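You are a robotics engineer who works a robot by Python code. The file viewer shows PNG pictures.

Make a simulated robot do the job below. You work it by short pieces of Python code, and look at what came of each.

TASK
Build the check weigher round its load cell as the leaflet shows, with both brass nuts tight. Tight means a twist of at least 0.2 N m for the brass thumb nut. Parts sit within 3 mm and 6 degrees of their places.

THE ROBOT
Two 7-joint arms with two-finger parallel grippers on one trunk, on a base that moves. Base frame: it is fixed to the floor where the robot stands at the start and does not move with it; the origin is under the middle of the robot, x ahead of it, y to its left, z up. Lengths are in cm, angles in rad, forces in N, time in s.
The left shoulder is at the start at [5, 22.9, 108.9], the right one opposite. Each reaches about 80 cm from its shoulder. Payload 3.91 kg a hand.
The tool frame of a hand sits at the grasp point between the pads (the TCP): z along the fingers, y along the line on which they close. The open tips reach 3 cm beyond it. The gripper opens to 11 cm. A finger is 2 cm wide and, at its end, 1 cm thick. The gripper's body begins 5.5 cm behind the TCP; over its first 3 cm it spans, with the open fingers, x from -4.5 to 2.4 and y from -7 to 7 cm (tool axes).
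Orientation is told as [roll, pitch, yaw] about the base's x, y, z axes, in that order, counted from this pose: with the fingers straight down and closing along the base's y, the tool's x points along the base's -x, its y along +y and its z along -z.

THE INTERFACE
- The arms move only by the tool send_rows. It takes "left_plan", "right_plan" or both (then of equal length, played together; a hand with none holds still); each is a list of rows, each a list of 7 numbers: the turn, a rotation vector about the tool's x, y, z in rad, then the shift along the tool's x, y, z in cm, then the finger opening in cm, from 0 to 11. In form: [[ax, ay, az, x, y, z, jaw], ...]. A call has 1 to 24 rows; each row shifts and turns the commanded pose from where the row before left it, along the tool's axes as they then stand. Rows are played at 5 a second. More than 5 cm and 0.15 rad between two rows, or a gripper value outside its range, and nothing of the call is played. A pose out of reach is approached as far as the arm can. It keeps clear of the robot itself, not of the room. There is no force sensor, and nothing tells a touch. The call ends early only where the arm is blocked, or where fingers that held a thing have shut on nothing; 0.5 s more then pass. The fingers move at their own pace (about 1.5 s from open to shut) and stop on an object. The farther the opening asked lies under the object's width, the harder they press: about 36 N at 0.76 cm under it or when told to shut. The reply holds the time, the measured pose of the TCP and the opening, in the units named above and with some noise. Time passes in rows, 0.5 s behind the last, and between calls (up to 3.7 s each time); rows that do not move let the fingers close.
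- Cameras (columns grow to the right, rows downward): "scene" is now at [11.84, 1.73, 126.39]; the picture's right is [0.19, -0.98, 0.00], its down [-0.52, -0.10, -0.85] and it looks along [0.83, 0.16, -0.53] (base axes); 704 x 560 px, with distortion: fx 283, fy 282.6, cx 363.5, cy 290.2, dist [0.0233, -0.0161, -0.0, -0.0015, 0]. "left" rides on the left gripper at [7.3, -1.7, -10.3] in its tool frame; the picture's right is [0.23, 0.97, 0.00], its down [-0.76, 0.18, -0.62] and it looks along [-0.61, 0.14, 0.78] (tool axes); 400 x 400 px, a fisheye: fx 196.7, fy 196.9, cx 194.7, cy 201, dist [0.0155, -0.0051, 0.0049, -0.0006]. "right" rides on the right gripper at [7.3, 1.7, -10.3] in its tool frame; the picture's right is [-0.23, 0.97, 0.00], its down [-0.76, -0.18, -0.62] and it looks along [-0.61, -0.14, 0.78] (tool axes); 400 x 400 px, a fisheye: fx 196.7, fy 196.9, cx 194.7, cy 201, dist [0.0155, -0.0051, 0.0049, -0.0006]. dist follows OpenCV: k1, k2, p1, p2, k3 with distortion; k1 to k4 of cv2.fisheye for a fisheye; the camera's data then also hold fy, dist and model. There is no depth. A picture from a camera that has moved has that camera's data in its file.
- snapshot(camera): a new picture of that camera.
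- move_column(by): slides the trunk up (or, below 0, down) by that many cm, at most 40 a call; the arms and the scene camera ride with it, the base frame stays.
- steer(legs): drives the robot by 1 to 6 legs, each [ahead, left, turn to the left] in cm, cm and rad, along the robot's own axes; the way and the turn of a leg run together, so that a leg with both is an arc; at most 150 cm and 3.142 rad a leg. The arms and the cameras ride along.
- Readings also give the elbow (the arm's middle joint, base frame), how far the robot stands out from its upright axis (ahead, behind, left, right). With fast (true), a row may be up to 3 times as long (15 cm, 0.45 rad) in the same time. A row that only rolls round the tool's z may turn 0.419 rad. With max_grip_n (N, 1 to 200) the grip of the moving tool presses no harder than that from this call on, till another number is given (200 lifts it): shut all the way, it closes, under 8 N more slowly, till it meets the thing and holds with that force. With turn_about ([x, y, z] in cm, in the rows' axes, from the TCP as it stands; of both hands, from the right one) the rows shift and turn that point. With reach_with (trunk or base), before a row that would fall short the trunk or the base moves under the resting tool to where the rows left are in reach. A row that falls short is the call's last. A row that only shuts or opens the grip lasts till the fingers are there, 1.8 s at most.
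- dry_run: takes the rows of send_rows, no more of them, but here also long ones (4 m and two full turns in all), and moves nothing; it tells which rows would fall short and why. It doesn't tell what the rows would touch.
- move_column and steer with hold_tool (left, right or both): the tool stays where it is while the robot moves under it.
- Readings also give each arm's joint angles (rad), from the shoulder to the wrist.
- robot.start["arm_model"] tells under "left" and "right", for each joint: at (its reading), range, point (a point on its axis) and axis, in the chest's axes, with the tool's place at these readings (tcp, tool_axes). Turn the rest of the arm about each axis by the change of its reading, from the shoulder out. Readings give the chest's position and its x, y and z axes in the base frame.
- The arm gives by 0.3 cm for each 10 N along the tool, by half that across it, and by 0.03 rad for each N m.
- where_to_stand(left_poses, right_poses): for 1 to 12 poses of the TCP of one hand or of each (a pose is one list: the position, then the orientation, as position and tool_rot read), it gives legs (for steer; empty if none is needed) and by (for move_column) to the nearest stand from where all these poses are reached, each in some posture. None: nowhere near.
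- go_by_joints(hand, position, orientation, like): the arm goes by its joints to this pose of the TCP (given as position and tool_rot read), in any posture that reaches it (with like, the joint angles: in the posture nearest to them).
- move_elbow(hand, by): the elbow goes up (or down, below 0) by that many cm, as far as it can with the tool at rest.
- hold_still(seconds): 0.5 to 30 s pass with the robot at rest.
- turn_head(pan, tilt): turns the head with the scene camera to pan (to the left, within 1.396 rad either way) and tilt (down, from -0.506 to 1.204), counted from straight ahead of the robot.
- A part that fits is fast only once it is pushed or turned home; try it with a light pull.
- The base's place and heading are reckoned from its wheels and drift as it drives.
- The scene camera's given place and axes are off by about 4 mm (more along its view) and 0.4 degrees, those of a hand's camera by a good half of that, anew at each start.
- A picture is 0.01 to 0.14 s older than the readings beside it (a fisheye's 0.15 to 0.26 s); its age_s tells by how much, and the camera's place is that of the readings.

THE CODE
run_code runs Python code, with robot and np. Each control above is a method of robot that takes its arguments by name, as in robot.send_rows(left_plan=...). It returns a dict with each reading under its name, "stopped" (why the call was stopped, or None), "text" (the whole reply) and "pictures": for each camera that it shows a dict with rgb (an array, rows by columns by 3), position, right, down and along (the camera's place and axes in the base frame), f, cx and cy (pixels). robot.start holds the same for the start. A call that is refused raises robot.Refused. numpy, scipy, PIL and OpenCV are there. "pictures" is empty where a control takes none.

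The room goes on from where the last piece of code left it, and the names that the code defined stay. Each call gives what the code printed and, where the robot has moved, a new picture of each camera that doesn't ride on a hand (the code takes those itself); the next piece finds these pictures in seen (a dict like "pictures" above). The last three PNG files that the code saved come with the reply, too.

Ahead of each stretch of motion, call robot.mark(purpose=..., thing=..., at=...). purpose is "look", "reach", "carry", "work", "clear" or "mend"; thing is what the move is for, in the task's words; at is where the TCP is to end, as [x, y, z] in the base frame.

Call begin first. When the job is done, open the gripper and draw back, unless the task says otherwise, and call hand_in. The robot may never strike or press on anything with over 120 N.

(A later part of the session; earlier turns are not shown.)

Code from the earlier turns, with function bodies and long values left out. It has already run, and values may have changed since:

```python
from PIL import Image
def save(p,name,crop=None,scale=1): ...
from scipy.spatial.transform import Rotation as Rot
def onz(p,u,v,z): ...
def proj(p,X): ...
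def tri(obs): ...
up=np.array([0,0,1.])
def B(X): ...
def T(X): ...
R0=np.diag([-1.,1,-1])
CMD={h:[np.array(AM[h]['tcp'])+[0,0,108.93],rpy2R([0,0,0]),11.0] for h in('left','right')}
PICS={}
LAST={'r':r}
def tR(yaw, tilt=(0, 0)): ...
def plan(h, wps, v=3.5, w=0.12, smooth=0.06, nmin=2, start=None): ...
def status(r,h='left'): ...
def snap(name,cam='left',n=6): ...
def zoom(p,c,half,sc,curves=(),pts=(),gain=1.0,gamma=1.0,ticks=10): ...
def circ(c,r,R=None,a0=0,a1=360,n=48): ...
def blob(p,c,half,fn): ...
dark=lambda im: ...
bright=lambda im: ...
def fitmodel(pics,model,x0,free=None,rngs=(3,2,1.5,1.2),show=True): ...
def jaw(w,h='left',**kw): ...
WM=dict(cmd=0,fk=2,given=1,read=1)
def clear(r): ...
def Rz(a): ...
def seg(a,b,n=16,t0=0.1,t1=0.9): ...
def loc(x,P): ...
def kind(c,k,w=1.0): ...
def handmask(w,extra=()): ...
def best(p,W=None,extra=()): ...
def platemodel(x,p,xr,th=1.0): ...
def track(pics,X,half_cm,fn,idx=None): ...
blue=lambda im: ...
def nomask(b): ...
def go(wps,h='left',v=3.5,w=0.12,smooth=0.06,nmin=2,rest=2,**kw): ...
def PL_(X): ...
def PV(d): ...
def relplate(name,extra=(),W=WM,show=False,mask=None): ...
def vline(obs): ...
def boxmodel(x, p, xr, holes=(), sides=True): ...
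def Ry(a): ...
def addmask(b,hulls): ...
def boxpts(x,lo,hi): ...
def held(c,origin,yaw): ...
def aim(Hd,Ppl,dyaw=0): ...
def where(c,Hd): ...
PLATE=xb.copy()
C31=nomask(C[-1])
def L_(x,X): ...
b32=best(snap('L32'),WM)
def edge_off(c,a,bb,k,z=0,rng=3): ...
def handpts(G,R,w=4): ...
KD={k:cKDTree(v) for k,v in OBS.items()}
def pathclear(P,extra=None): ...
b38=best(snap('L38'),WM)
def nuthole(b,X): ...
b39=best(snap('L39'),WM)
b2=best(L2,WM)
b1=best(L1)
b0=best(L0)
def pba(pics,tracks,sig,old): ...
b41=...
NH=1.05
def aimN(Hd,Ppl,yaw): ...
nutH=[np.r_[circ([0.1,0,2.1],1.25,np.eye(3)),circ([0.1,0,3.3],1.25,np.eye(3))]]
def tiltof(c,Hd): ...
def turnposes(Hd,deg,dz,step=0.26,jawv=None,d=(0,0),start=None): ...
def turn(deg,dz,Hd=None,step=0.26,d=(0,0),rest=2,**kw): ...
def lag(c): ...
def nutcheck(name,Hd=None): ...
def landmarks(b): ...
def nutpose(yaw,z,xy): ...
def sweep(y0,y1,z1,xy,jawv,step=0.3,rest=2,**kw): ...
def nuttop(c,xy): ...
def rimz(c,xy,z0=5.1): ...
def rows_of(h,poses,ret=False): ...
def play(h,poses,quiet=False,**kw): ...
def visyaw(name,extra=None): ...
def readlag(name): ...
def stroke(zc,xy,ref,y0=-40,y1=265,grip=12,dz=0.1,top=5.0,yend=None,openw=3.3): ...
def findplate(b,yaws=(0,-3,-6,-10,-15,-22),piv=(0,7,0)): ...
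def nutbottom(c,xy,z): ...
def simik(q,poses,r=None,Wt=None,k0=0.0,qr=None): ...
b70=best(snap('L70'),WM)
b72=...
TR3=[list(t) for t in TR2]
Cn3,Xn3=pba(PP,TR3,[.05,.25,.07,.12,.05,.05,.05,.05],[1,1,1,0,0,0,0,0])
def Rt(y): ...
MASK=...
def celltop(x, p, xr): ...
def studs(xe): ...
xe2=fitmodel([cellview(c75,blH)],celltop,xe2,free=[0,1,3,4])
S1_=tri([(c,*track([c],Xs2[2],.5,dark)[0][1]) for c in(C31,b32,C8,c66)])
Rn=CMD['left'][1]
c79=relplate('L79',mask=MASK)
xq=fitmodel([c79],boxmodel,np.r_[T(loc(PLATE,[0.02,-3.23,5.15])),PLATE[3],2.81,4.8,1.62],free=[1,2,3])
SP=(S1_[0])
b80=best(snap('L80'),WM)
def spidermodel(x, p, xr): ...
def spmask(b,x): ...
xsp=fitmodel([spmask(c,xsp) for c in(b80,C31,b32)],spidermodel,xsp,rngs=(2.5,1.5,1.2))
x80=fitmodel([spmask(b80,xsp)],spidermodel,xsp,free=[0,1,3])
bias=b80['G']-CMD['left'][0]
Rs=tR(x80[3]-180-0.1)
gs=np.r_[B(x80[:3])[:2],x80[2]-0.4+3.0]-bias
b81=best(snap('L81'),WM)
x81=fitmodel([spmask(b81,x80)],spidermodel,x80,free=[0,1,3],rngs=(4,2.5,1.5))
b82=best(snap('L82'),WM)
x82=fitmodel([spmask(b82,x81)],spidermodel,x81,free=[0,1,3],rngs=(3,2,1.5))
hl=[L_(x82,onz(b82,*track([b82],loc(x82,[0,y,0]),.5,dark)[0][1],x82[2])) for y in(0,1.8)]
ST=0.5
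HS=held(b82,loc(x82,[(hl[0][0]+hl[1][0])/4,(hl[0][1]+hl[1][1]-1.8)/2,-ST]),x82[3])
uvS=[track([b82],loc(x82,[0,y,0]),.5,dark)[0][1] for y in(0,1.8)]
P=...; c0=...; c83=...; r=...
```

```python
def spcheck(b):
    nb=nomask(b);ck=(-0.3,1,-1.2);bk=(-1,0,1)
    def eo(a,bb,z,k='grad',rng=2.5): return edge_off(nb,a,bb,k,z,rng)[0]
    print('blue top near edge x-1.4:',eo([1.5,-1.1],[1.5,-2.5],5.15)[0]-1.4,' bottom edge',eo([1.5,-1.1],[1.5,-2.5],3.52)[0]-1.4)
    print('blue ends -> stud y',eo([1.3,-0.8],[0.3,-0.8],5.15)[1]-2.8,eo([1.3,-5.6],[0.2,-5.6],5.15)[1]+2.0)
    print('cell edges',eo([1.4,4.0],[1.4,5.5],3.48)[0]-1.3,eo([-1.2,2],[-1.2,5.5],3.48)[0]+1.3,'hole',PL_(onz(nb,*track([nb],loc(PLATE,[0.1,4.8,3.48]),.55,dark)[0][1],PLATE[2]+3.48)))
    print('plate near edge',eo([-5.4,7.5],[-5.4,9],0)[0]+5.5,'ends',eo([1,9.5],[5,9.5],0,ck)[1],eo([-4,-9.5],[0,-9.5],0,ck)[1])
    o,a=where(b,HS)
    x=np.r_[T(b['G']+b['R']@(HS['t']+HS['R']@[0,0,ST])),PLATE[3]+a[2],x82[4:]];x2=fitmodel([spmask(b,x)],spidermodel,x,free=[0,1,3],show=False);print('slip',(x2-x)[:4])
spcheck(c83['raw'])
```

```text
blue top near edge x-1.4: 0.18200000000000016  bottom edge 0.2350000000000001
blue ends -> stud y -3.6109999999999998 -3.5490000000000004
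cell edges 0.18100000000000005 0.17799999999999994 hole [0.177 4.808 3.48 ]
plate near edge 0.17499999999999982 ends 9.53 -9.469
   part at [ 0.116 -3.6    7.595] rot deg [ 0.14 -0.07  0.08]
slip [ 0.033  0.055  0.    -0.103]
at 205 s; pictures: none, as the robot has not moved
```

```python
g=CMD['left'][0]+PV([0.045,-0.015,0])
r=go([(g-[0,0,.4],None,None),(g-[0,0,1.45],None,None)],v=0.4)
b84=best(snap('L84'),WM);spcheck(b84);e=(b84['G']-CMD['left'][0])[2];print('z err',e)
save(zoom(b84,(185,165),(70,45),9,gain=1.5,ticks=20),'a.png')
if e<0.1:
    robot.mark(purpose='work',thing='spider',at=list(CMD['left'][0]-[0,0,1]))
    r=go([(CMD['left'][0]-[0,0,1.08],None,None)],v=0.35)
    b85=best(snap('L85'),WM);spcheck(b85);e=(b85['G']-CMD['left'][0])[2];print('z err',e)
    save(zoom(b85,(185,165),(70,45),9,gain=1.5,ticks=20),'b.png')
```

```text
t 207.0 stop None | T pos [ 84.92 -88.14  90.75] err [0.09 0.07 0.01] rot err [ 0.004 -0.     0.002] yaw 178.8 w 9.54
   q [1.442, 0.841, -1.829, 1.278, -1.552, 1.21, 1.216] elbow [ 74.1 -62.6 120.3] chest [ 23.23 -74.51 123.49]
blue top near edge x-1.4: 0.125  bottom edge 0.18300000000000005
blue ends -> stud y -3.6599999999999997 -3.5709999999999997
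cell edges 0.14300000000000002 0.127 hole [0.156 4.832 3.48 ]
plate near edge 0.11800000000000033 ends 9.526 -9.47
   part at [ 0.143 -3.594  6.111] rot deg [ 0.17 -0.02 -0.  ]
slip [0.027 0.041 0.    0.066]
z err -0.13467782799119732
t 208.5 stop None | T pos [ 84.85 -88.16  89.9 ] err [0.02 0.04 0.24] rot err [ 0.002 -0.002  0.003] yaw 178.8 w 9.54
   q [1.424, 0.833, -1.827, 1.258, -1.553, 1.196, 1.21] elbow [ 74.1 -62.7 119.9] chest [ 23.03 -74.51 123.56]
blue top near edge x-1.4: 0.06700000000000017  bottom edge 0.13800000000000012
blue ends -> stud y -3.588 -3.548
cell edges 0.07000000000000006 0.05800000000000005 hole [0.092 4.849 3.48 ]
plate near edge 0.041999999999999815 ends 9.564 -9.468
   part at [ 0.132 -3.599  5.372] rot deg [ 0.1  -0.08  0.16]
slip [ 0.023  0.041  0.    -0.169]
z err 0.2068997825476373
at 209 s; pictures: scene, a.png, b.png
```

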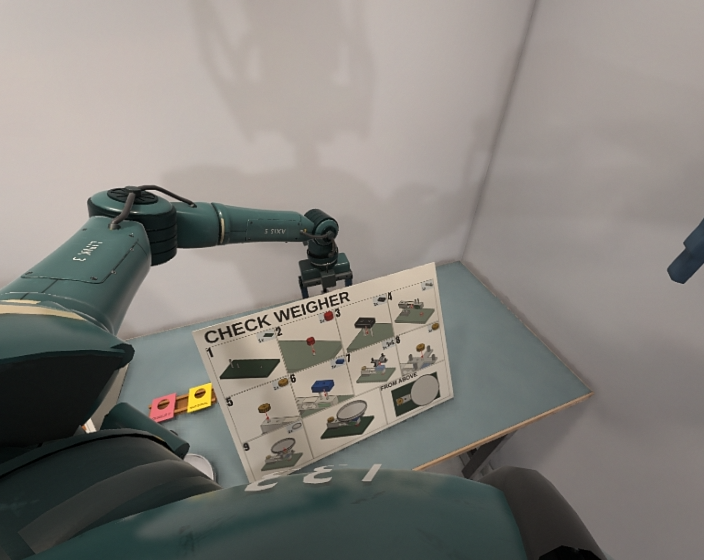

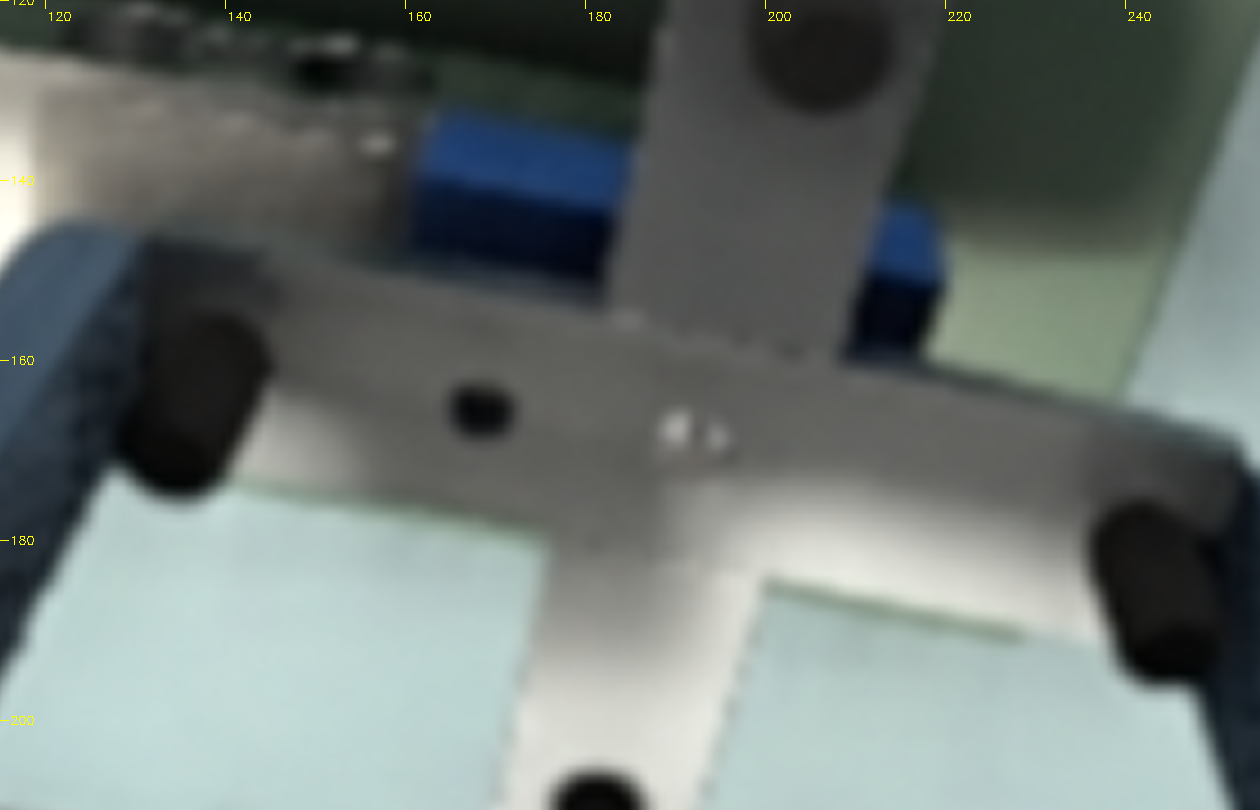

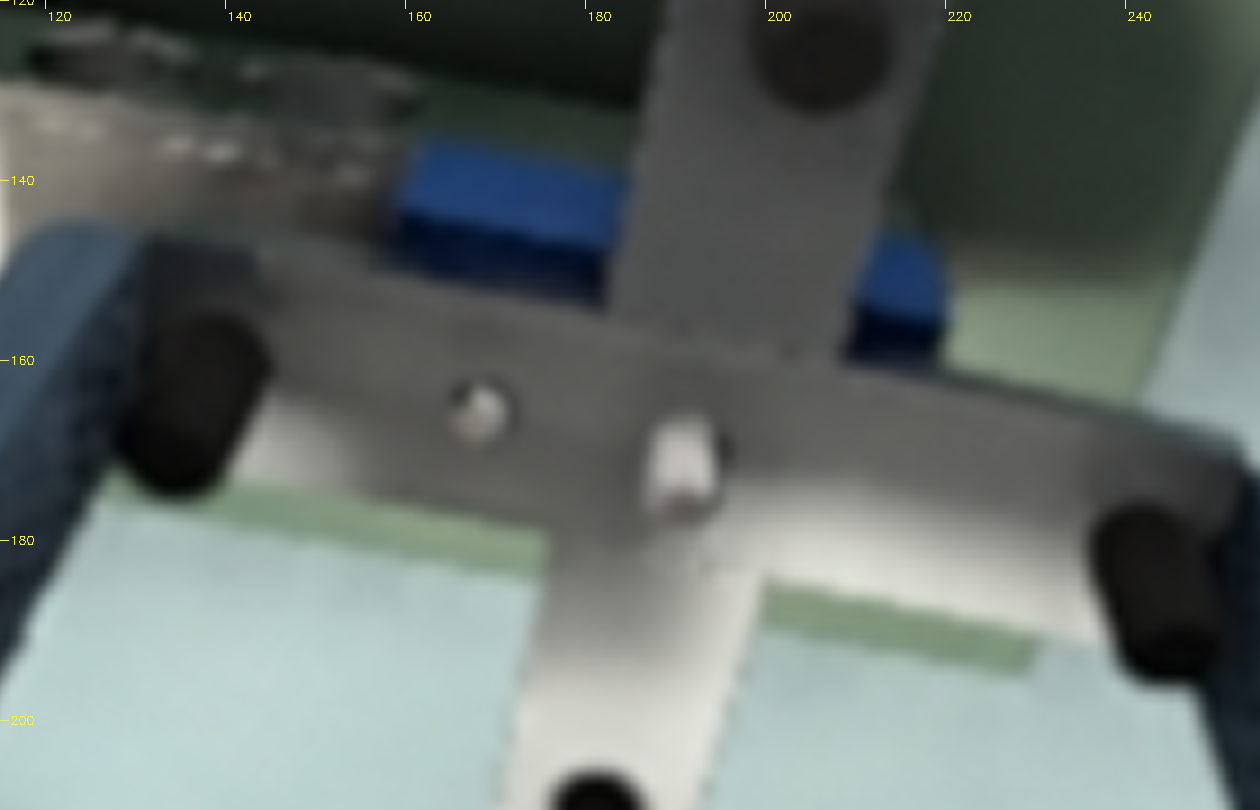

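```python
robot.mark(purpose='clear',thing='spider',at=list(CMD['left'][0]+[0,0,5]))
c0=CMD['left'][0]+[0,0,0.3];Rn=CMD['left'][1]
r=play('left',[(c0,Rn,0.0),(c0,Rn,10.7)],quiet=True)
snap('L86')
NA=B([60.3,-16.45,83.6])
robot.mark(purpose='reach',thing='brass thumb nut',at=list(NA))
P=plan('left',[(c0+[0,0,4.5],None,10.7),(B([83,-80,96]),tR(175),9),(B([80,-62,95]),tR(160),6),(B([69.5,-51,94]),tR(160),4.2),(B([60,-36,94]),tR(175),4.2),(NA+[0,0,8]+B([0,-2,0]),tR(180),4.2),(NA+[0,0,5],tR(180),4.2)],v=5.8,w=0.14,smooth=0.03)
pathclear(P);Q=simik(LAST['r']['left_joint angles'],P+[(NA,tR(180),0)]);print(Q[::3].round(2),Q[-1].round(2))
r=play('left',P,fast=True);clear(r)
```

```text
rows 20 clear {'leaf': np.float64(6.0), 'call': np.float64(7.1)} max x 94.9 max step [0.   0.   0.08 4.69 5.2  1.86]
[[  1.45   0.85  -1.82   1.29  -1.55   1.21   1.22   0.    73.93 -62.14 120.38]
 [  1.55   1.1   -1.83   1.58  -1.58   1.3    1.2    0.    73.18 -54.66 122.77]
 [  1.56   1.59  -1.87   1.89  -1.67   1.28   0.82   0.    66.19 -41.4  123.02]
 [  1.49   2.09  -1.91   2.17  -1.77   1.21   0.56   0.    53.37 -32.81 124.08]
 [  1.34   2.57  -1.97   2.21  -1.73   1.04   0.27   0.    39.02 -31.69 128.57]
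 [  1.15   2.56  -2.12   1.77  -1.27   0.76  -0.26   0.    40.   -32.62 132.93]
 [  1.39   2.48  -2.22   1.32  -1.17   0.89  -0.56   0.    41.09 -31.24 126.63]] [  1.58   2.43  -2.38   1.17  -1.19   0.85  -0.61   0.    42.54 -31.08 121.95]
t 213.6 stop None | T pos [ 60.48 -16.44  88.62] err [0.18 0.   0.02] rot err [-0.002 -0.001  0.002] yaw -179.9 w 4.2
   q [1.276, 2.367, -2.353, 1.276, -0.883, 0.763, -0.693] elbow [ 44.7 -31.5 128.5] chest [ 23.18 -74.58 123.59]
   axis distance {'leaf': (np.float64(28.7), np.float64(43.8)), 'call': (np.float64(44.6), np.float64(21.3))}
at 214 s; pictures: scene
```

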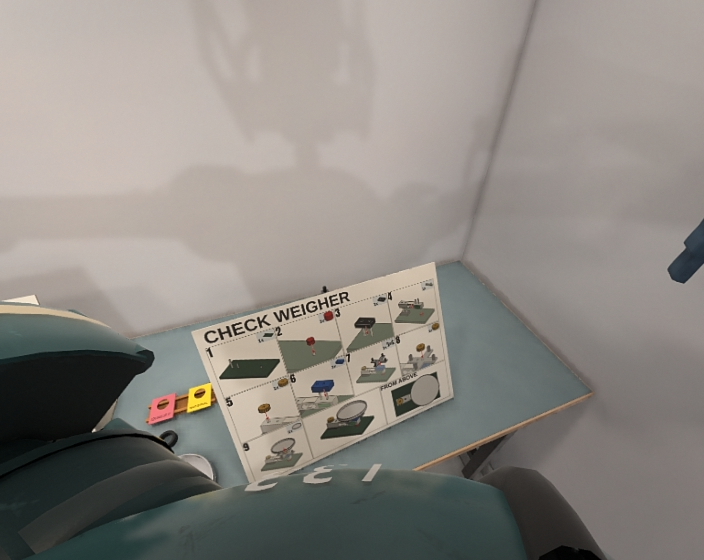

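```python
S6=snap('S6','scene');print('far post top expected',proj(S6,loc(PLATE,[4.0,-3.6,7.75])))
b87=best(snap('L87'),WM);N=onz(b87,*nuthole(b87,B([60.3,-16.45,81.45])),81.45);print(T(N))
bias=b87['G']-CMD['left'][0];print(T(bias))
r=go([(np.r_[N[:2],85.2]-bias*[1,1,0],None,4.0)],v=1.6)
b88=best(snap('L88'),WM)
PP=[b0,b1,b2,b38,b39,b41,b70,b72,b88];TR4=[list(t) for t in TR3]
def addobs(TRx,Xr,i,items):
    for j,hc,fn in items:
        t=track([PP[i]],Xr[j],hc,fn)
        if t and not PP[i]['mask'][int(t[0][1][1]),int(t[0][1][0])]: TRx[j].append((i,t[0][1]))
# screws on the two contact blocks as further fixed points
Xr=list(Xn3)
for a,bb in(((91.7,57),(63,63)),((89.7,79),(62,91.5)),((170,64),(166.5,69)),((165.5,87),(160,101))):
    X=tri([(Cn3[3],*a),(Cn3[4],*bb)])[0];Xr.append(X);TR4.append([])
    for i in(3,4,5,6): addobs(TR4,Xr,i,[(len(Xr)-1,.42,blue)])
addobs(TR4,Xr,8,[(4,.5,bright),(6,.7,blue)]+[(j,.42,blue) for j in range(7,11)])
Cn4,Xn4=pba(PP,TR4,[.05,.25,.07,.12,.05,.05,.05,.05,.05],[1,1,1,0,0,0,0,0,0]);c88=Cn4[-1]
N=onz(c88,*nuthole(c88,Xn4[1]),Xn4[1][2]);print('nut now',T(N),'rel hand',T(N-c88['G']),'| first nut was at tool z',Cn4[5]['G'][2]-Xn4[0][2])
save(b88,'a.png',scale=2.5)
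```

```text
far post top expected [[323.534 285.668]]
[ 60.431 -16.428  81.45 ]
[ 0.157 -0.019 -0.016]
t 214.9 stop None | T pos [ 60.24 -16.42  85.24] err [-0.03 -0.01  0.04] rot err [ 0.003 -0.001  0.001] yaw -180.0 w 4.2
   q [1.389, 2.332, -2.459, 1.206, -0.894, 0.726, -0.703] elbow [ 45.3 -31.3 125.8] chest [ 23.18 -74.58 123.59]
shift [ 0.386  0.457 -0.044] 0.29469268196162113 
 [[ 0.02   0.02  -0.001]
 [-0.125  0.003  0.181]
 [-0.031 -0.039 -0.021]
 [-0.054 -0.092  0.063]
 [-0.023 -0.004  0.002]
 [-0.055 -0.044  0.039]
 [ 0.017  0.029 -0.025]
 [ 0.04   0.079 -0.021]
 [ 0.048 -0.049  0.001]]
 pt [ 58.718 -22.715  81.532] [0.12, 0.06, 0.07, 0.04]
 pt [ 60.293 -16.457  81.495] [0.03, 0.15, 0.15, 0.21, 0.29, 0.14]
 pt [61.912 -6.461 81.82 ] [0.41, 0.09, 0.04, 0.2, 0.08, 0.17, 0.02]
 pt [63.594 -5.816 81.838] [0.18, 0.04, 0.13, 0.09, 0.21, 0.06]
 pt [ 60.717 -28.1    80.601] [0.34, 0.57, 0.16, 0.32]
 pt [ 52.213 -28.065  80.658] [0.15, 0.1]
 pt [ 53.493 -12.679  85.42 ] [0.09, 0.92, 0.73, 0.07]
 pt [ 65.42  -12.602  83.522] [0.04, 0.06, 0.11, 0.16, 0.06]
 pt [ 63.405 -12.611  83.552] [0.12, 0.11, 0.07, 0.23, 0.08]
 pt [ 65.403 -19.599  83.485] [0.03, 0.08, 0.07, 0.06]
 pt [ 63.378 -19.588  83.467] [0.12, 0.18, 0.01, 0.1, 0.44]
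nut now [ 60.316 -16.449  81.495] rel hand [ 0.029 -0.008 -3.701] | first nut was at tool z 2.0029557217254848
at 215 s; pictures: scene, a.png
```

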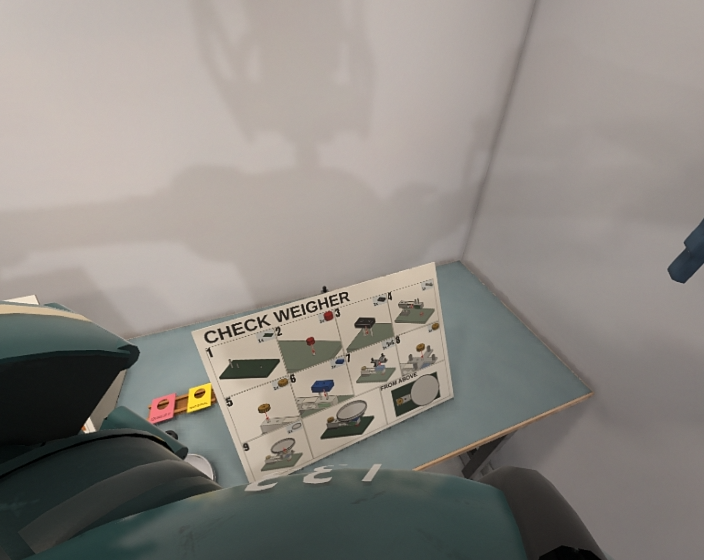

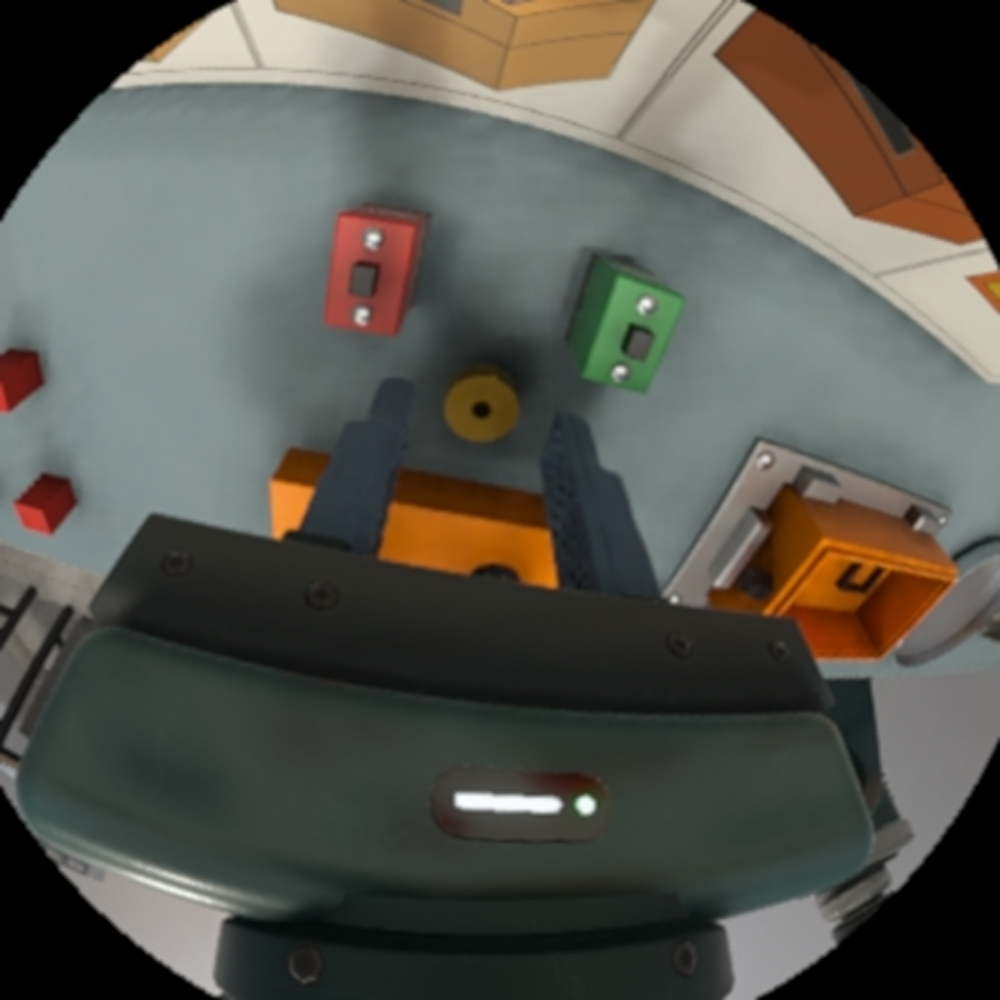

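```python
d=N-c88['G'];c0=CMD['left'][0]
r=go([(c0+[d[0],d[1],-1.62]+B([-0.04,0,0]),None,3.7)],v=0.9)
b89=best(snap('L89'),WM);N=onz(b89,*nuthole(b89,b89['G']-[0,0,2.1]),b89['G'][2]-2.1);print(b89['R'].T@(N-b89['G']))
if np.linalg.norm((N-b89['G'])[:2])<0.2:
    r=jaw(0,max_grip_n=30)
    b90=best(snap('L90'),WM);PP=PP[:9]+[b90];TR5=[list(t) for t in TR4]
    addobs(TR5,Xn4,9,[(4,.5,bright)]+[(j,.42,blue) for j in range(7,11)])
    Cn5,Xn5=pba(PP,TR5,[.05,.25,.07,.12,.05,.05,.05,.05,.05,.05],[1,1,1]+[0]*7);c90=nomask(Cn5[-1])
    N=onz(c90,*nuthole(c90,c90['G']-[0,0,2.1]),Xn5[1][2]-0.07);NUT2=c90['R'].T@(N-c90['G']);print('hole',NUT2,nuthole(c90,N))
    up_in=c90['R'].T@up;Ra=Rot.align_vectors([up_in],[[0,0,-1]])[0].as_matrix()
    HN2=dict(t=NUT2-NH*up_in,R=Ra@R0.T);print(HN2)
    tg,Rg=aimN(HN2,[0.05,-3.6,10.3],240);c0=CMD['left'][0]
    for nm,wps in dict(a=[(c0+[0,0,6],None,None),(B([61,-24,91.5]),tR(178),None),(B([63,-36,92]),tR(170),None),(B([72,-51,91]),tR(170),None),(B([81,-61,92]),tR(190),None),(B([83.5,-73,96]),tR(215),None)],
                       b=[(c0+[0,0,6],None,None),(B([61,-24,91.5]),tR(165),None),(B([64,-36,91.5]),tR(135),None),(B([73,-50,90]),tR(135),None),(B([82,-60,91]),tR(160),None),(B([83.5,-73,96]),tR(195),None)]).items():
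        P=plan('left',wps,v=4.6,w=0.14,smooth=0.03);pathclear(P);Q=simik(LAST['r']['left_joint angles'],P+plan('left',[(tg,Rg,0)],start=P[-1]));print(Q[::3].round(2),Q[-1].round(2))
```

```text
t 216.0 stop None | T pos [ 60.41 -16.46  83.45] err [ 0.14 -0.03 -0.13] rot err [ 0.001 -0.001  0.001] yaw -180.0 w 3.63
   q [1.454, 2.316, -2.513, 1.166, -0.897, 0.716, -0.71] elbow [ 45.8 -31.1 124.4] chest [ 23.18 -74.58 123.59]
[0.029 0.034 2.1  ]
t 216.9 stop None | T pos [ 60.41 -16.46  83.45] err [ 0.14 -0.03 -0.13] rot err [ 0.001 -0.001  0.001] yaw -180.0 w 2.39
   q [1.454, 2.314, -2.513, 1.166, -0.897, 0.716, -0.71] elbow [ 45.8 -31.1 124.4] chest [ 23.18 -74.58 123.59]
shift [ 0.393  0.455 -0.044] 0.2531553937261036 
 [[ 0.02   0.019 -0.001]
 [-0.116  0.001  0.171]
 [-0.03  -0.038 -0.02 ]
 [-0.038 -0.095  0.059]
 [-0.007 -0.006 -0.004]
 [-0.04  -0.045  0.032]
 [ 0.033  0.025 -0.029]
 [ 0.055  0.078 -0.028]
 [ 0.064 -0.051 -0.01 ]
 [-0.082  0.031  0.036]]
 pt [ 58.73  -22.719  81.519] [0.11, 0.06, 0.07, 0.04]
 pt [ 60.308 -16.458  81.488] [0.04, 0.14, 0.15, 0.21, 0.27, 0.13]
 pt [61.929 -6.465 81.817] [0.42, 0.09, 0.04, 0.2, 0.08, 0.16, 0.02]
 pt [63.611 -5.822 81.836] [0.17, 0.04, 0.13, 0.09, 0.2, 0.06]
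 pt [ 60.717 -28.115  80.563] [0.39, 0.62, 0.13, 0.25, 0.11]
 pt [ 52.221 -28.072  80.639] [0.17, 0.1]
 pt [ 53.51  -12.679  85.412] [0.11, 0.9, 0.76, 0.07]
 pt [ 65.437 -12.609  83.522] [0.03, 0.06, 0.1, 0.16, 0.08, 0.07]
 pt [ 63.421 -12.611  83.544] [0.12, 0.11, 0.07, 0.24, 0.06, 0.05]
 pt [ 65.42  -19.601  83.468] [0.03, 0.09, 0.06, 0.09, 0.09]
 pt [ 63.396 -19.592  83.468] [0.13, 0.19, 0.01, 0.12, 0.41, 0.06]
hole [ 0.005 -0.002  2.107] [191.726 173.668]
{'t': array([ 0.004, -0.002,  3.157]), 'R': array([[-1.   , -0.   ,  0.001],
       [ 0.   ,  1.   ,  0.   ],
       [-0.001,  0.   , -1.   ]])}
rows 21 clear {'leaf': np.float64(8.9), 'call': np.float64(3.6)} max x 91.5 max step [0.   0.   0.13 3.08 4.06 2.27]
[[  1.42   2.32  -2.49   1.19  -0.89   0.72  -0.71   0.    45.54 -31.17 125.04]
 [  1.15   2.39  -2.29   1.43  -0.89   0.71  -0.62   0.    44.7  -32.02 131.14]
 [  0.77   2.35  -2.08   1.91  -1.03   0.43  -0.28   0.    49.12 -35.05 137.59]
 [  0.26   2.19  -1.59   2.11  -1.26   0.25   0.28   0.    58.91 -40.66 139.5 ]
 [ -0.     2.07  -1.04   2.06  -1.43   0.47   0.81   0.    63.8  -43.2  136.88]
 [ -0.14   1.78  -0.45   1.85  -1.51   0.95   1.24   0.    66.6  -42.54 128.81]
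 [  0.26   1.19  -0.27   1.76  -1.93   1.65   1.6    0.    66.96 -45.6  112.62]
 [  0.42   1.08  -0.34   1.7   -2.     1.75   1.72   0.    67.89 -48.8  110.54]
 [  0.66   0.84  -0.47   1.54  -2.17   1.83   1.95   0.    69.18 -56.79 107.67]
 [  0.8    0.65  -0.54   1.34  -2.28   1.84   2.12   0.    69.44 -63.25 107.25]] [  0.8    0.65  -0.54   1.34  -2.28   1.84   2.12   0.    69.44 -63.25 107.25]
rows 24 clear {'leaf': np.float64(10.3), 'call': np.float64(3.1)} max x 93.1 max step [0.   0.   0.13 4.13 3.28 2.05]
[[  1.42   2.32  -2.49   1.18  -0.89   0.72  -0.71   0.    45.55 -31.17 125.  ]
 [  1.19   2.39  -2.31   1.39  -0.9    0.72  -0.68   0.    44.54 -31.82 130.35]
 [  0.95   2.4   -2.14   1.79  -1.08   0.56  -0.67   0.    46.07 -33.53 135.39]
 [  0.74   2.29  -1.94   2.02  -1.33   0.45  -0.52   0.    51.26 -35.38 137.14]
 [  0.61   2.06  -1.58   2.05  -1.57   0.6    0.     0.    58.13 -37.05 134.05]
 [  0.66   1.78  -1.3    1.88  -1.59   0.93   0.45   0.    63.22 -38.84 127.63]
 [  0.77   1.55  -1.13   1.79  -1.67   1.22   0.95   0.    66.74 -42.06 122.45]
 [  0.87   1.38  -1.06   1.74  -1.72   1.41   1.33   0.    69.01 -45.57 119.47]
 [  0.9    1.32  -1.05   1.71  -1.74   1.46   1.45   0.    69.76 -47.1  118.54]
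 [  0.96   1.15  -1.05   1.61  -1.81   1.53   1.76   0.    71.3  -51.52 116.21]
 [  1.02   0.97  -1.06   1.47  -1.88   1.58   2.06   0.    72.26 -56.86 114.44]
 [  1.06   0.84  -1.06   1.34  -1.92   1.6    2.25   0.    72.45 -60.79 113.68]] [  1.06   0.84  -1.06   1.34  -1.92   1.6    2.25   0.    72.45 -60.79 113.68]
at 217 s; pictures: scene
```

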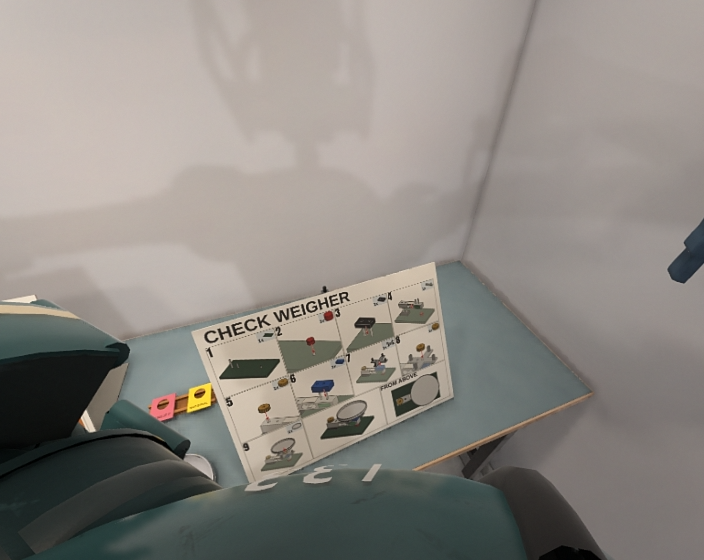

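```python
def pc(P):
    Q=np.concatenate([handpts(g,R,2.6) for g,R,w in P]);return [round(float(t.query(Q)[0].min()),1) for k,t in KD.items()]
def npath(ym,xm,z,ye=200): return [(c0+[0,0,6],tR(176),None),(B([61,-24,z]),tR((ym+180)/2),None),(B([xm,-37,z]),tR(ym),None),(B([xm+9,-50.5,z]),tR(ym),None),(B([82,-60,z+1]),tR(ym+30),None),(B([83.5,-73,96]),tR(min(ye,ym+75)),None)]
for ym in(120,90):
  for xm in(60,63):
    for z in(91,):
        P=plan('left',npath(ym,xm,z),v=4.6,w=0.24,smooth=0.03);Q=simik(LAST['r']['left_joint angles'],P+plan('left',[(tg,Rg,0),(tg-[0,0,4.3],Rg,0)],start=P[-1]))
        print(ym,xm,z,len(P),pc(P),'min q1 %.2f'%Q[:,0].min(),Q[-1].round(2))
```

```text
120 60 91 22 [8.3, 6.3] min q1 0.72 [  1.08   0.84  -1.22   1.29  -1.88   1.46   2.25   0.    72.47 -61.09 113.7 ]
120 63 91 22 [9.5, 4.1] min q1 0.73 [  1.06   0.83  -1.18   1.29  -1.9    1.47   2.25   0.    72.33 -61.09 113.29]
90 60 91 24 [6.4, 6.3] min q1 0.89 [  1.18   0.85  -1.39   1.29  -1.79   1.39   2.27   0.    73.02 -61.17 115.53]
90 63 91 24 [8.4, 4.5] min q1 0.90 [  1.15   0.85  -1.34   1.29  -1.81   1.41   2.27   0.    72.89 -61.13 115.07]
at 217 s; pictures: none, as the robot has not moved
```

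```python
robot.mark(purpose='carry',thing='brass thumb nut',at=list(aimN(HN2,[0.05,-3.6,6.4],240)[0]))
P=plan('left',npath(115,60,91.5),v=4.6,w=0.24,smooth=0.03)
r=play('left',P,fast=True);clear(r)
assert not r['stopped'] and r['left_joint angles'][0]>0.3
r=robot.move_elbow(hand='left',by=float(np.clip(129-r['left_elbow'][2],2,14)));status(r)
tg,Rg=aimN(HN2,[0.05,-3.6,10.3],255)
P=plan('left',[(tg+[0,0,1],Rg,None),(tg,Rg,None)],v=3,w=0.14);Q=simik(r['left_joint angles'],P+[(tg-[0,0,4.3],Rg,0)]);print(Q[-2:].round(2));pathclear(P)
assert Q[-1,10]>116 and Q[:,6].max()<2.9
r=play('left',P+[P[-1]]*3);clear(r)
SPM=[boxpts(PLATE,(-1.1,-8.4,5.2),(1.1,1.2,5.9)),boxpts(PLATE,(-4.8,-4.6,5.2),(4.8,-2.6,5.9))]+[np.r_[circ(loc(PLATE,[u,v-3.6,5.8]),.5),circ(loc(PLATE,[u,v-3.6,7.8]),.5)] for u,v in((4,0),(-4,0),(0,4),(0,-4))]
MASK=MASK+SPM
b91=best(snap('L91'),WM,nutH)
def spfit(b,z=5.8,free=(0,1,3)):
    x=np.r_[T(loc(PLATE,[0.08,-3.6,z])),PLATE[3],1.1,0.985,4.75,0.5];q=spmask(b,x);q['mask']=q['mask']|handmask(b['r']['left_width'],nutH)
    x=fitmodel([q],spidermodel,x,free=free,rngs=(3,2,1.5),show=False);return x,PL_(B(x[:3]))
x,o=spfit(b91);print(o,x[3],spfit(b91,free=(0,1,2,3))[1]);where(b91,HN2);print(tiltof(b91,HN2))
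save(zoom(b91,(192,155),(80,70),7.5,spidermodel(x,b91,x)+[circ(loc(x,[0,0,z]),.3) for z in(0,.95)],gain=1.3,ticks=20),'a.png')
```

```text
t 221.7 stop None | T pos [ 83.66 -73.08  95.96] err [ 0.17 -0.08 -0.04] rot err [ 0.002 -0.001  0.003] yaw -169.8 w 2.38
   q [0.885, 1.332, -1.037, 1.717, -1.744, 1.457, 1.323] elbow [ 69.5 -46.7 118.8] chest [ 23.05 -74.64 123.68]
   axis distance {'leaf': (np.float64(19.3), np.float64(15.1)), 'call': (np.float64(20.0), np.float64(19.9))}
t 223.9 stop None | T pos [ 83.66 -73.07  95.95] err [ 0.16 -0.07 -0.05] rot err [ 0.002 -0.001  0.001] yaw -169.9 w 2.38
   q [2.107, 1.253, -2.513, 1.717, -1.466, 1.126, 1.333] elbow [ 70.6 -48.6 127.6] chest [ 23.11 -74.68 123.58]
[[  1.86   0.74  -2.41   1.34  -1.16   1.02   2.5    0.    73.45 -64.78 128.97]
 [  1.76   0.71  -2.41   1.29  -1.17   0.94   2.48   0.    73.64 -66.05 126.62]]
rows 12 clear {'leaf': np.float64(10.9), 'call': np.float64(27.3)} max x 93.2 max step [0.   0.   0.12 1.31 1.58 0.52]
t 227.0 stop None | T pos [ 85.05 -87.94  94.89] err [ 0.18  0.22 -0.06] rot err [ 0.001 -0.001  0.001] yaw -105.0 w 2.38
   q [1.691, 0.836, -2.091, 1.339, -1.382, 1.175, 2.55] elbow [ 73.8 -62.4 125.3] chest [ 23.19 -74.57 123.46]
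   axis distance {'leaf': (np.float64(18.0), np.float64(17.8)), 'call': (np.float64(30.7), np.float64(30.7))}
[ 0.147 -3.565  5.8  ] -0.9787637227250287 [ 0.147 -3.584  5.738]
   part at [ 0.143 -3.553 10.205] rot deg [   0.01    0.   -103.5 ]
[ 0.005 -0.005]
at 227 s; pictures: scene, a.png
```

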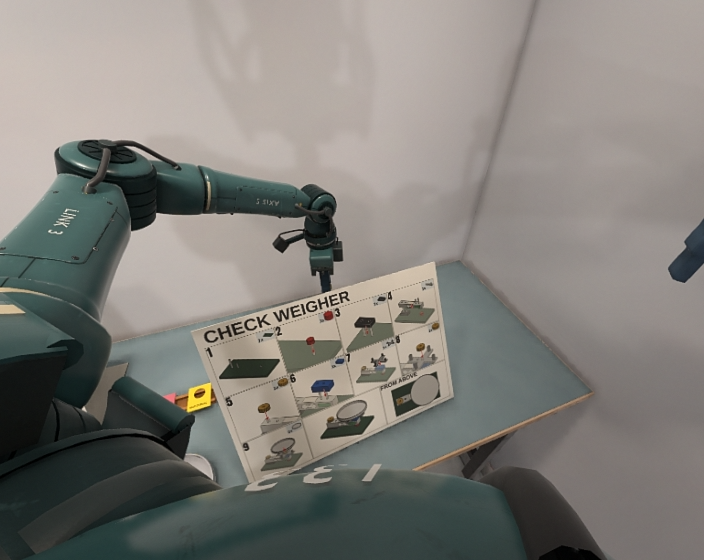

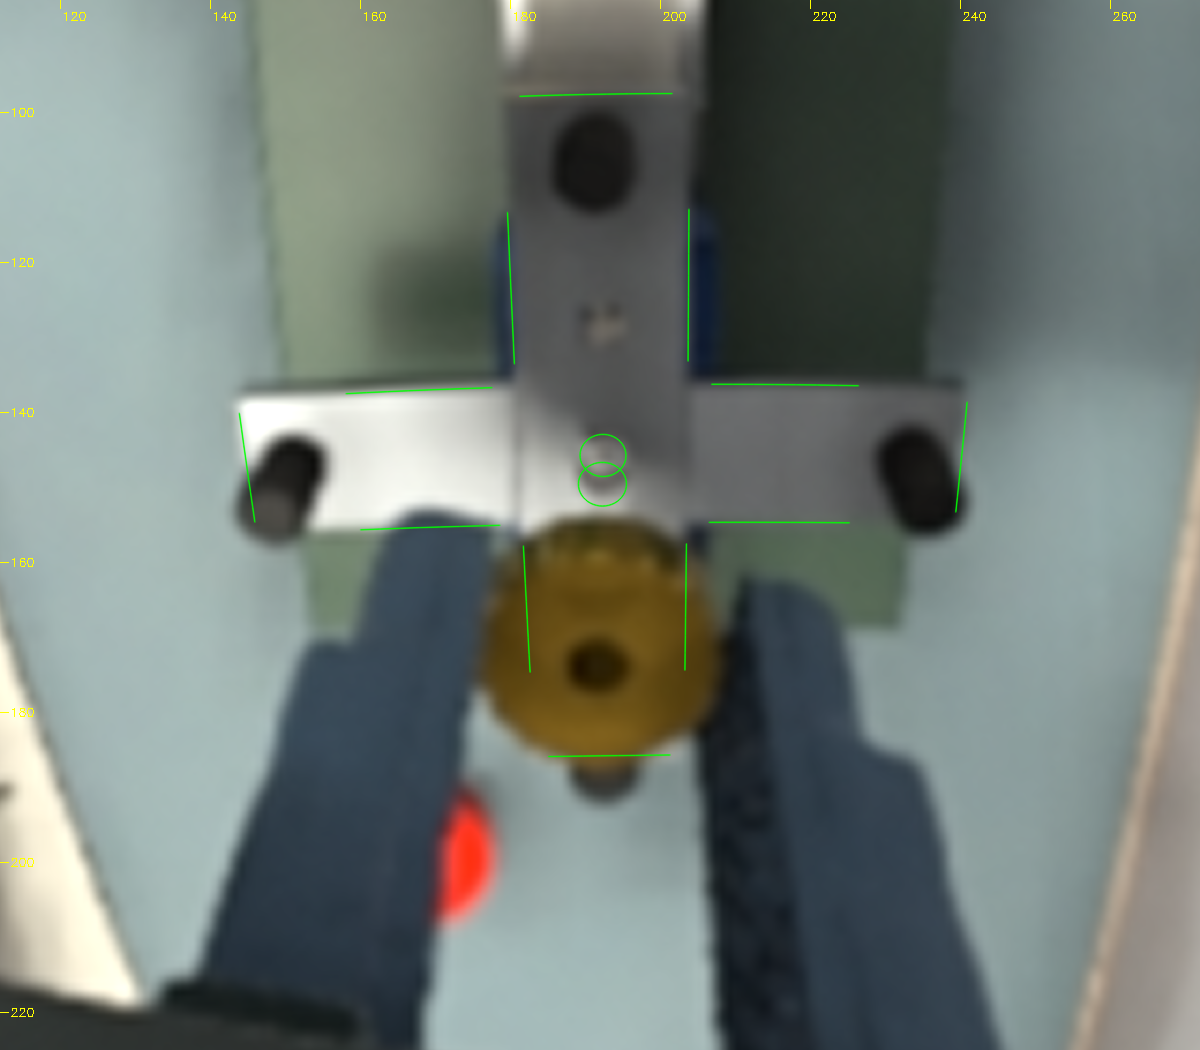

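```python
def nut2check(name):
    b=best(snap(name),WM,nutH);x,o=spfit(b,5.76,free=(0,1,2,3));x1,o1=spfit(b,5.76);n=PL_(b['G']+b['R']@HN2['t'])
    print(name,'spider',o,'(z fixed',o1[:2],') yaw %.2f'%x[3],'nut',n,'cmd',PL_(CMD['left'][0]+CMD['left'][1]@HN2['t']),'rel z %.3f'%(n[2]-o[2]),'tilt',tiltof(b,HN2).round(2),'lag %.4f'%readlag(name));b['sp']=x;return b,(o+o1)/2,n
r=go([(CMD['left'][0]+PV([0,-0.02,0])-[0,0,2.85],None,None)],v=1.2)
b92,o,n=nut2check('L92');d=np.clip(o[:2]-n[:2],-.12,.12);print('trim',d)
g=CMD['left'][0]+PV([d[0],d[1],0])
r=go([(g-[0,0,0.25],None,None),(g-[0,0,n[2]-6.25],None,None)],v=0.35)
b93,o,n=nut2check('L93');print(blob(b93,(192,173.6),6,dark))
save(zoom(b93,(192,165),(70,60),8,gain=1.3,ticks=20),'a.png')
```

```text
t 228.3 stop None | T pos [ 85.   -88.05  92.1 ] err [0.13 0.13 0.  ] rot err [ 0.001 -0.001  0.001] yaw -105.0 w 2.38
   q [1.628, 0.815, -2.094, 1.302, -1.393, 1.122, 2.541] elbow [ 74.1 -63.1 123.7] chest [ 23.19 -74.57 123.46]
L92 spider [ 0.128 -3.608  5.71 ] (z fixed [ 0.126 -3.586] ) yaw -1.30 nut [ 0.165 -3.551  7.414] cmd [ 0.045 -3.618  7.454] rel z 1.704 tilt [ 0.03 -0.04] lag 0.0004
trim [-0.037 -0.046]
t 229.8 stop None | T pos [ 84.86 -88.28  91.  ] err [ 0.03 -0.06  0.06] rot err [ 0.003 -0.001  0.001] yaw -105.0 w 2.38
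   q [1.604, 0.803, -2.094, 1.285, -1.396, 1.105, 2.539] elbow [ 74.1 -63.9 123.4] chest [ 23.17 -74.54 123.47]
L93 spider [ 0.039 -3.666  5.727] (z fixed [ 0.04  -3.655] ) yaw -1.33 nut [ 0.067 -3.637  6.372] cmd [ 0.005 -3.658  6.294] rel z 0.645 tilt [ 0.15 -0.01] lag 0.0007
(array([191.505, 173.823]), np.float64(3.4965910927693944))
at 230 s; pictures: scene, a.png
```

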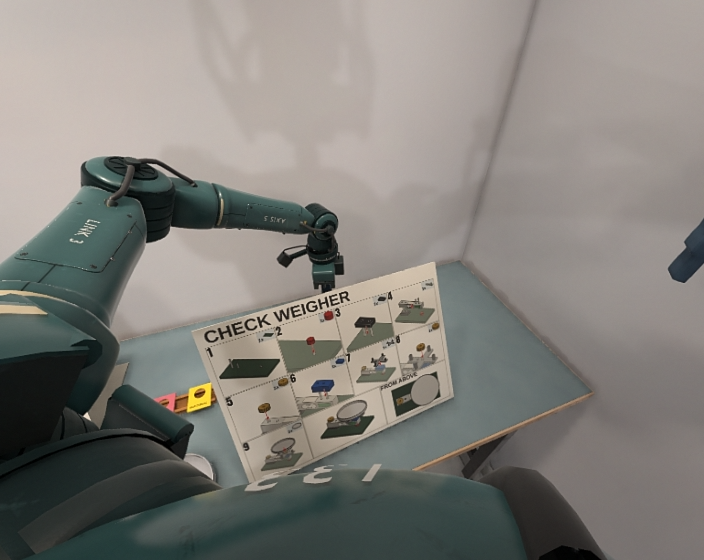

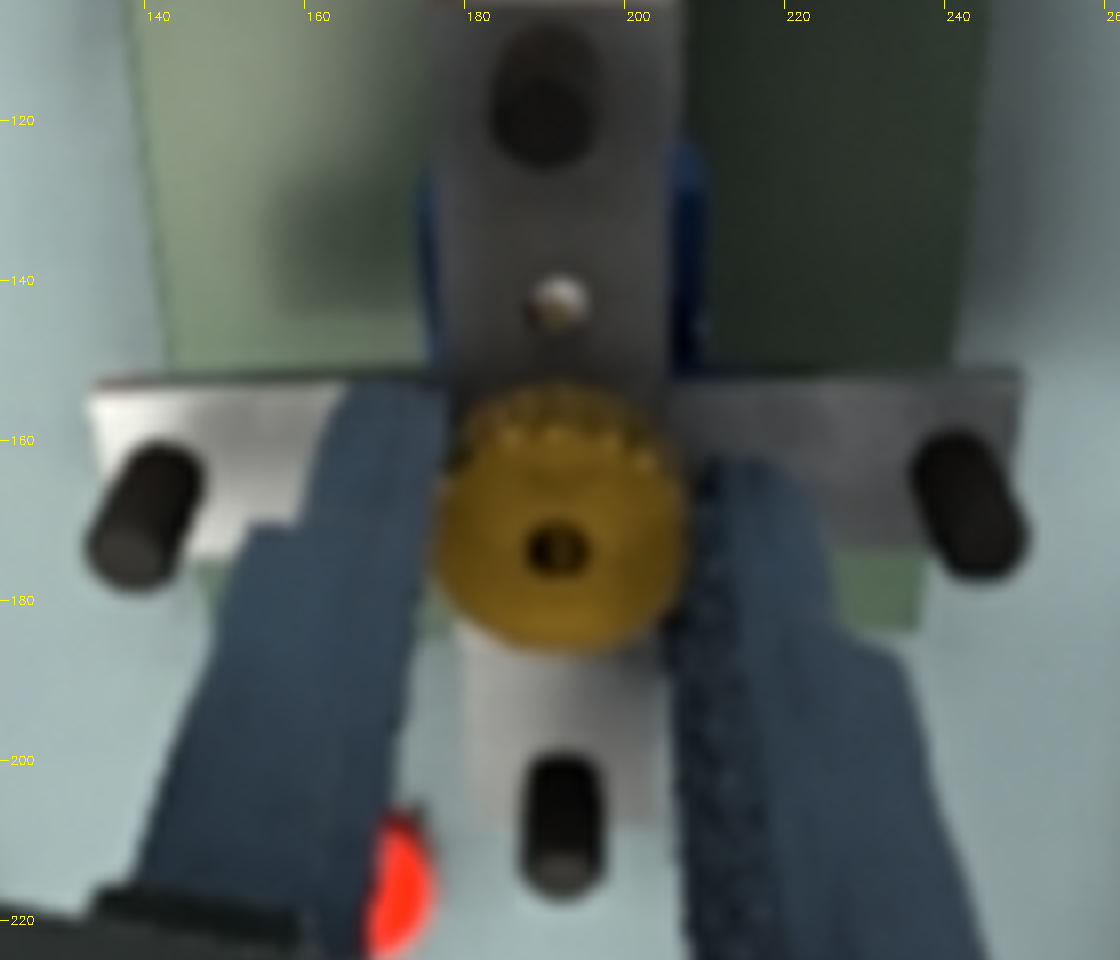

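```python
Rup=CMD['left'][1]@tR(255).T;print(Rot.from_matrix(Rup).as_rotvec())
H0=dict(t=np.array([0,0,3.157]),R=R0.T.copy());XY2=(0.01,-3.655)
robot.mark(purpose='work',thing='brass thumb nut',at=list(nutpose(0,6.0,XY2)[0]))
r=sweep(255,-55,6.14,XY2,0,step=0.29,max_grip_n=20);clear(r)
b94,o,n=nut2check('L94')
r=go([(nutpose(-55,6.5,XY2)[0],None,None)],v=0.4)
b95,o,n=nut2check('L95')
save(np.hstack([zoom(b,(192,170),45,7.5,gain=1.4,ticks=20) for b in(b94,b95)]),'a.png')
```

```text
[ 0.001  0.    -0.   ]
t 234.7 stop None | T pos [ 84.9  -88.13  90.91] err [0.06 0.08 0.12] rot err [-0.001 -0.004 -0.003] yaw -55.2 w 2.39
   q [1.515, 0.833, -1.944, 1.286, -1.492, 1.159, -2.862] elbow [ 73.8 -62.9 121.4] chest [ 23.06 -74.44 123.71]
   axis distance {'leaf': (np.float64(15.6), np.float64(15.4)), 'call': (np.float64(28.9), np.float64(28.9))}
L94 spider [ 0.045 -3.579  5.833] (z fixed [ 0.058 -3.603] ) yaw -1.02 nut [ 0.097 -3.58   6.312] cmd [ 0.006 -3.651  6.144] rel z 0.479 tilt [-0.16 -0.38] lag -0.0017
t 235.6 stop None | T pos [ 84.91 -88.14  90.92] err [ 0.07  0.07 -0.23] rot err [-0.001 -0.003  0.   ] yaw -55.0 w 2.39
   q [1.517, 0.833, -1.946, 1.29, -1.492, 1.161, -2.857] elbow [ 73.8 -62.9 121.4] chest [ 23.16 -74.58 123.55]
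L95 spider [ 0.028 -3.621  5.749] (z fixed [ 0.026 -3.619] ) yaw -1.08 nut [ 0.08  -3.621  6.237] cmd [ 0.006 -3.652  6.504] rel z 0.488 tilt [-0.08 -0.3 ] lag 0.0011
at 236 s; pictures: scene, a.png
```

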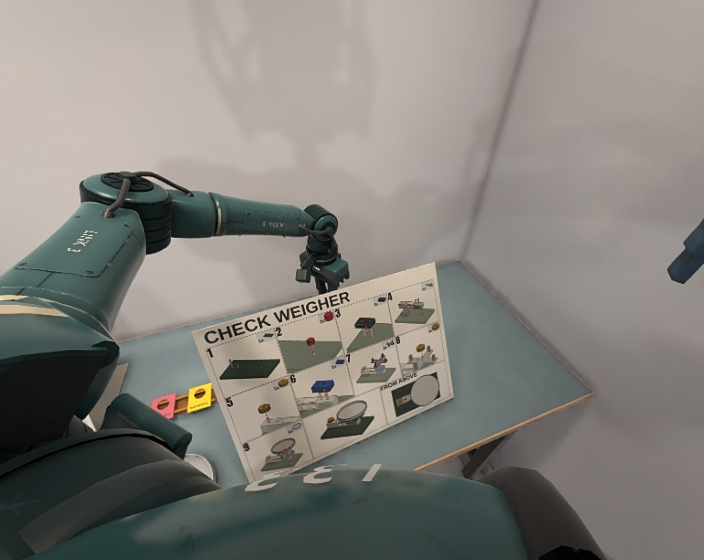

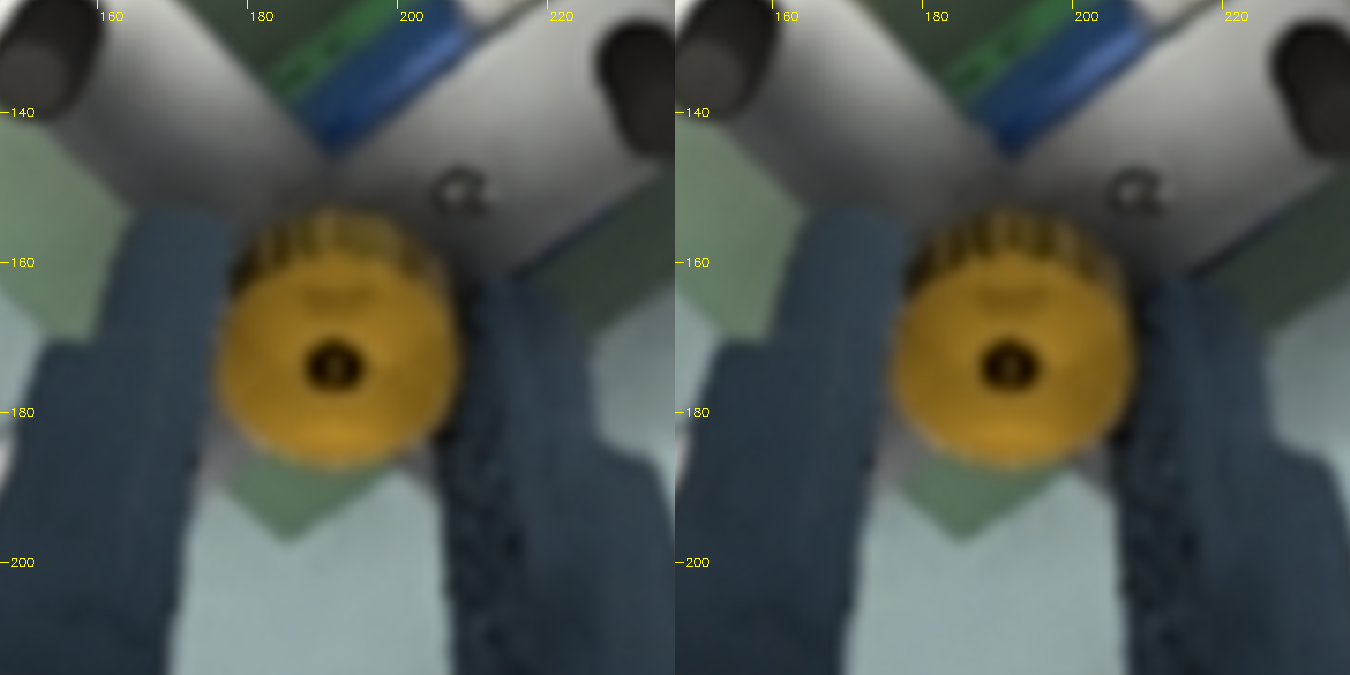

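```python
robot.mark(purpose='work',thing='second brass nut',at=[float(v) for v in nutpose(-55,6.0,XY2)[0]])
g,R=nutpose(-55,6.27,XY2)
play('left',[(g,R,0.0),(g,R,3.3),(g,R,3.3)])
r=sweep(-55,275,6.27,XY2,3.3,step=0.38)
jaw(0,max_grip_n=12)
nut2check('n2s2a')
r=sweep(275,-55,6.17,XY2,0,step=0.32)
nut2check('n2s2b')
Image.fromarray(np.hstack([PICS['n2s2a']['rgb'],PICS['n2s2b']['rgb']])).resize((1600,800),Image.LANCZOS).save('a.png')
```

```text
t 236.5 stop None | T pos [ 84.88 -88.2   90.84] err [ 0.05  0.01 -0.08] rot err [-0.003 -0.004  0.   ] yaw -55.0 w 3.28
   q [1.513, 0.829, -1.944, 1.285, -1.492, 1.159, -2.857] elbow [ 74.  -62.7 121.9] chest [ 23.13 -74.59 123.55]
t 240.6 stop None | T pos [ 84.88 -88.2   90.88] err [ 0.05  0.01 -0.04] rot err [ 0.002 -0.     0.004] yaw -84.8 w 3.28
   q [1.606, 0.798, -2.103, 1.283, -1.391, 1.098, 2.892] elbow [ 74.1 -63.8 123.1] chest [ 23.18 -74.58 123.45]
t 241.8 stop None | T pos [ 84.92 -88.21  90.88] err [ 0.08  0.   -0.04] rot err [ 0.002 -0.     0.004] yaw -84.8 w 2.42
   q [1.606, 0.798, -2.103, 1.281, -1.391, 1.098, 2.89] elbow [ 74.1 -63.8 123.1] chest [ 23.18 -74.58 123.45]
n2s2a spider [ 0.044 -3.614  5.762] (z fixed [ 0.044 -3.616] ) yaw -0.56 nut [ 0.085 -3.706  6.221] cmd [ 0.007 -3.65   6.274] rel z 0.459 tilt [ 0.11 -0.1 ] lag 0.0033
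t 246.5 stop None | T pos [ 84.94 -88.18  90.79] err [ 0.11  0.02 -0.03] rot err [ 0.006 -0.002 -0.004] yaw -55.2 w 2.4
   q [1.501, 0.833, -1.918, 1.281, -1.504, 1.18, -2.866] elbow [ 74.2 -62.7 121. ] chest [ 23.24 -74.61 123.47]
n2s2b spider [ 0.084 -3.594  5.876] (z fixed [ 0.105 -3.636] ) yaw -1.07 nut [ 0.178 -3.645  6.174] cmd [ 0.006 -3.651  6.174] rel z 0.298 tilt [ 0.25 -0.18] lag -0.0042
at 247 s; pictures: scene, a.png
```

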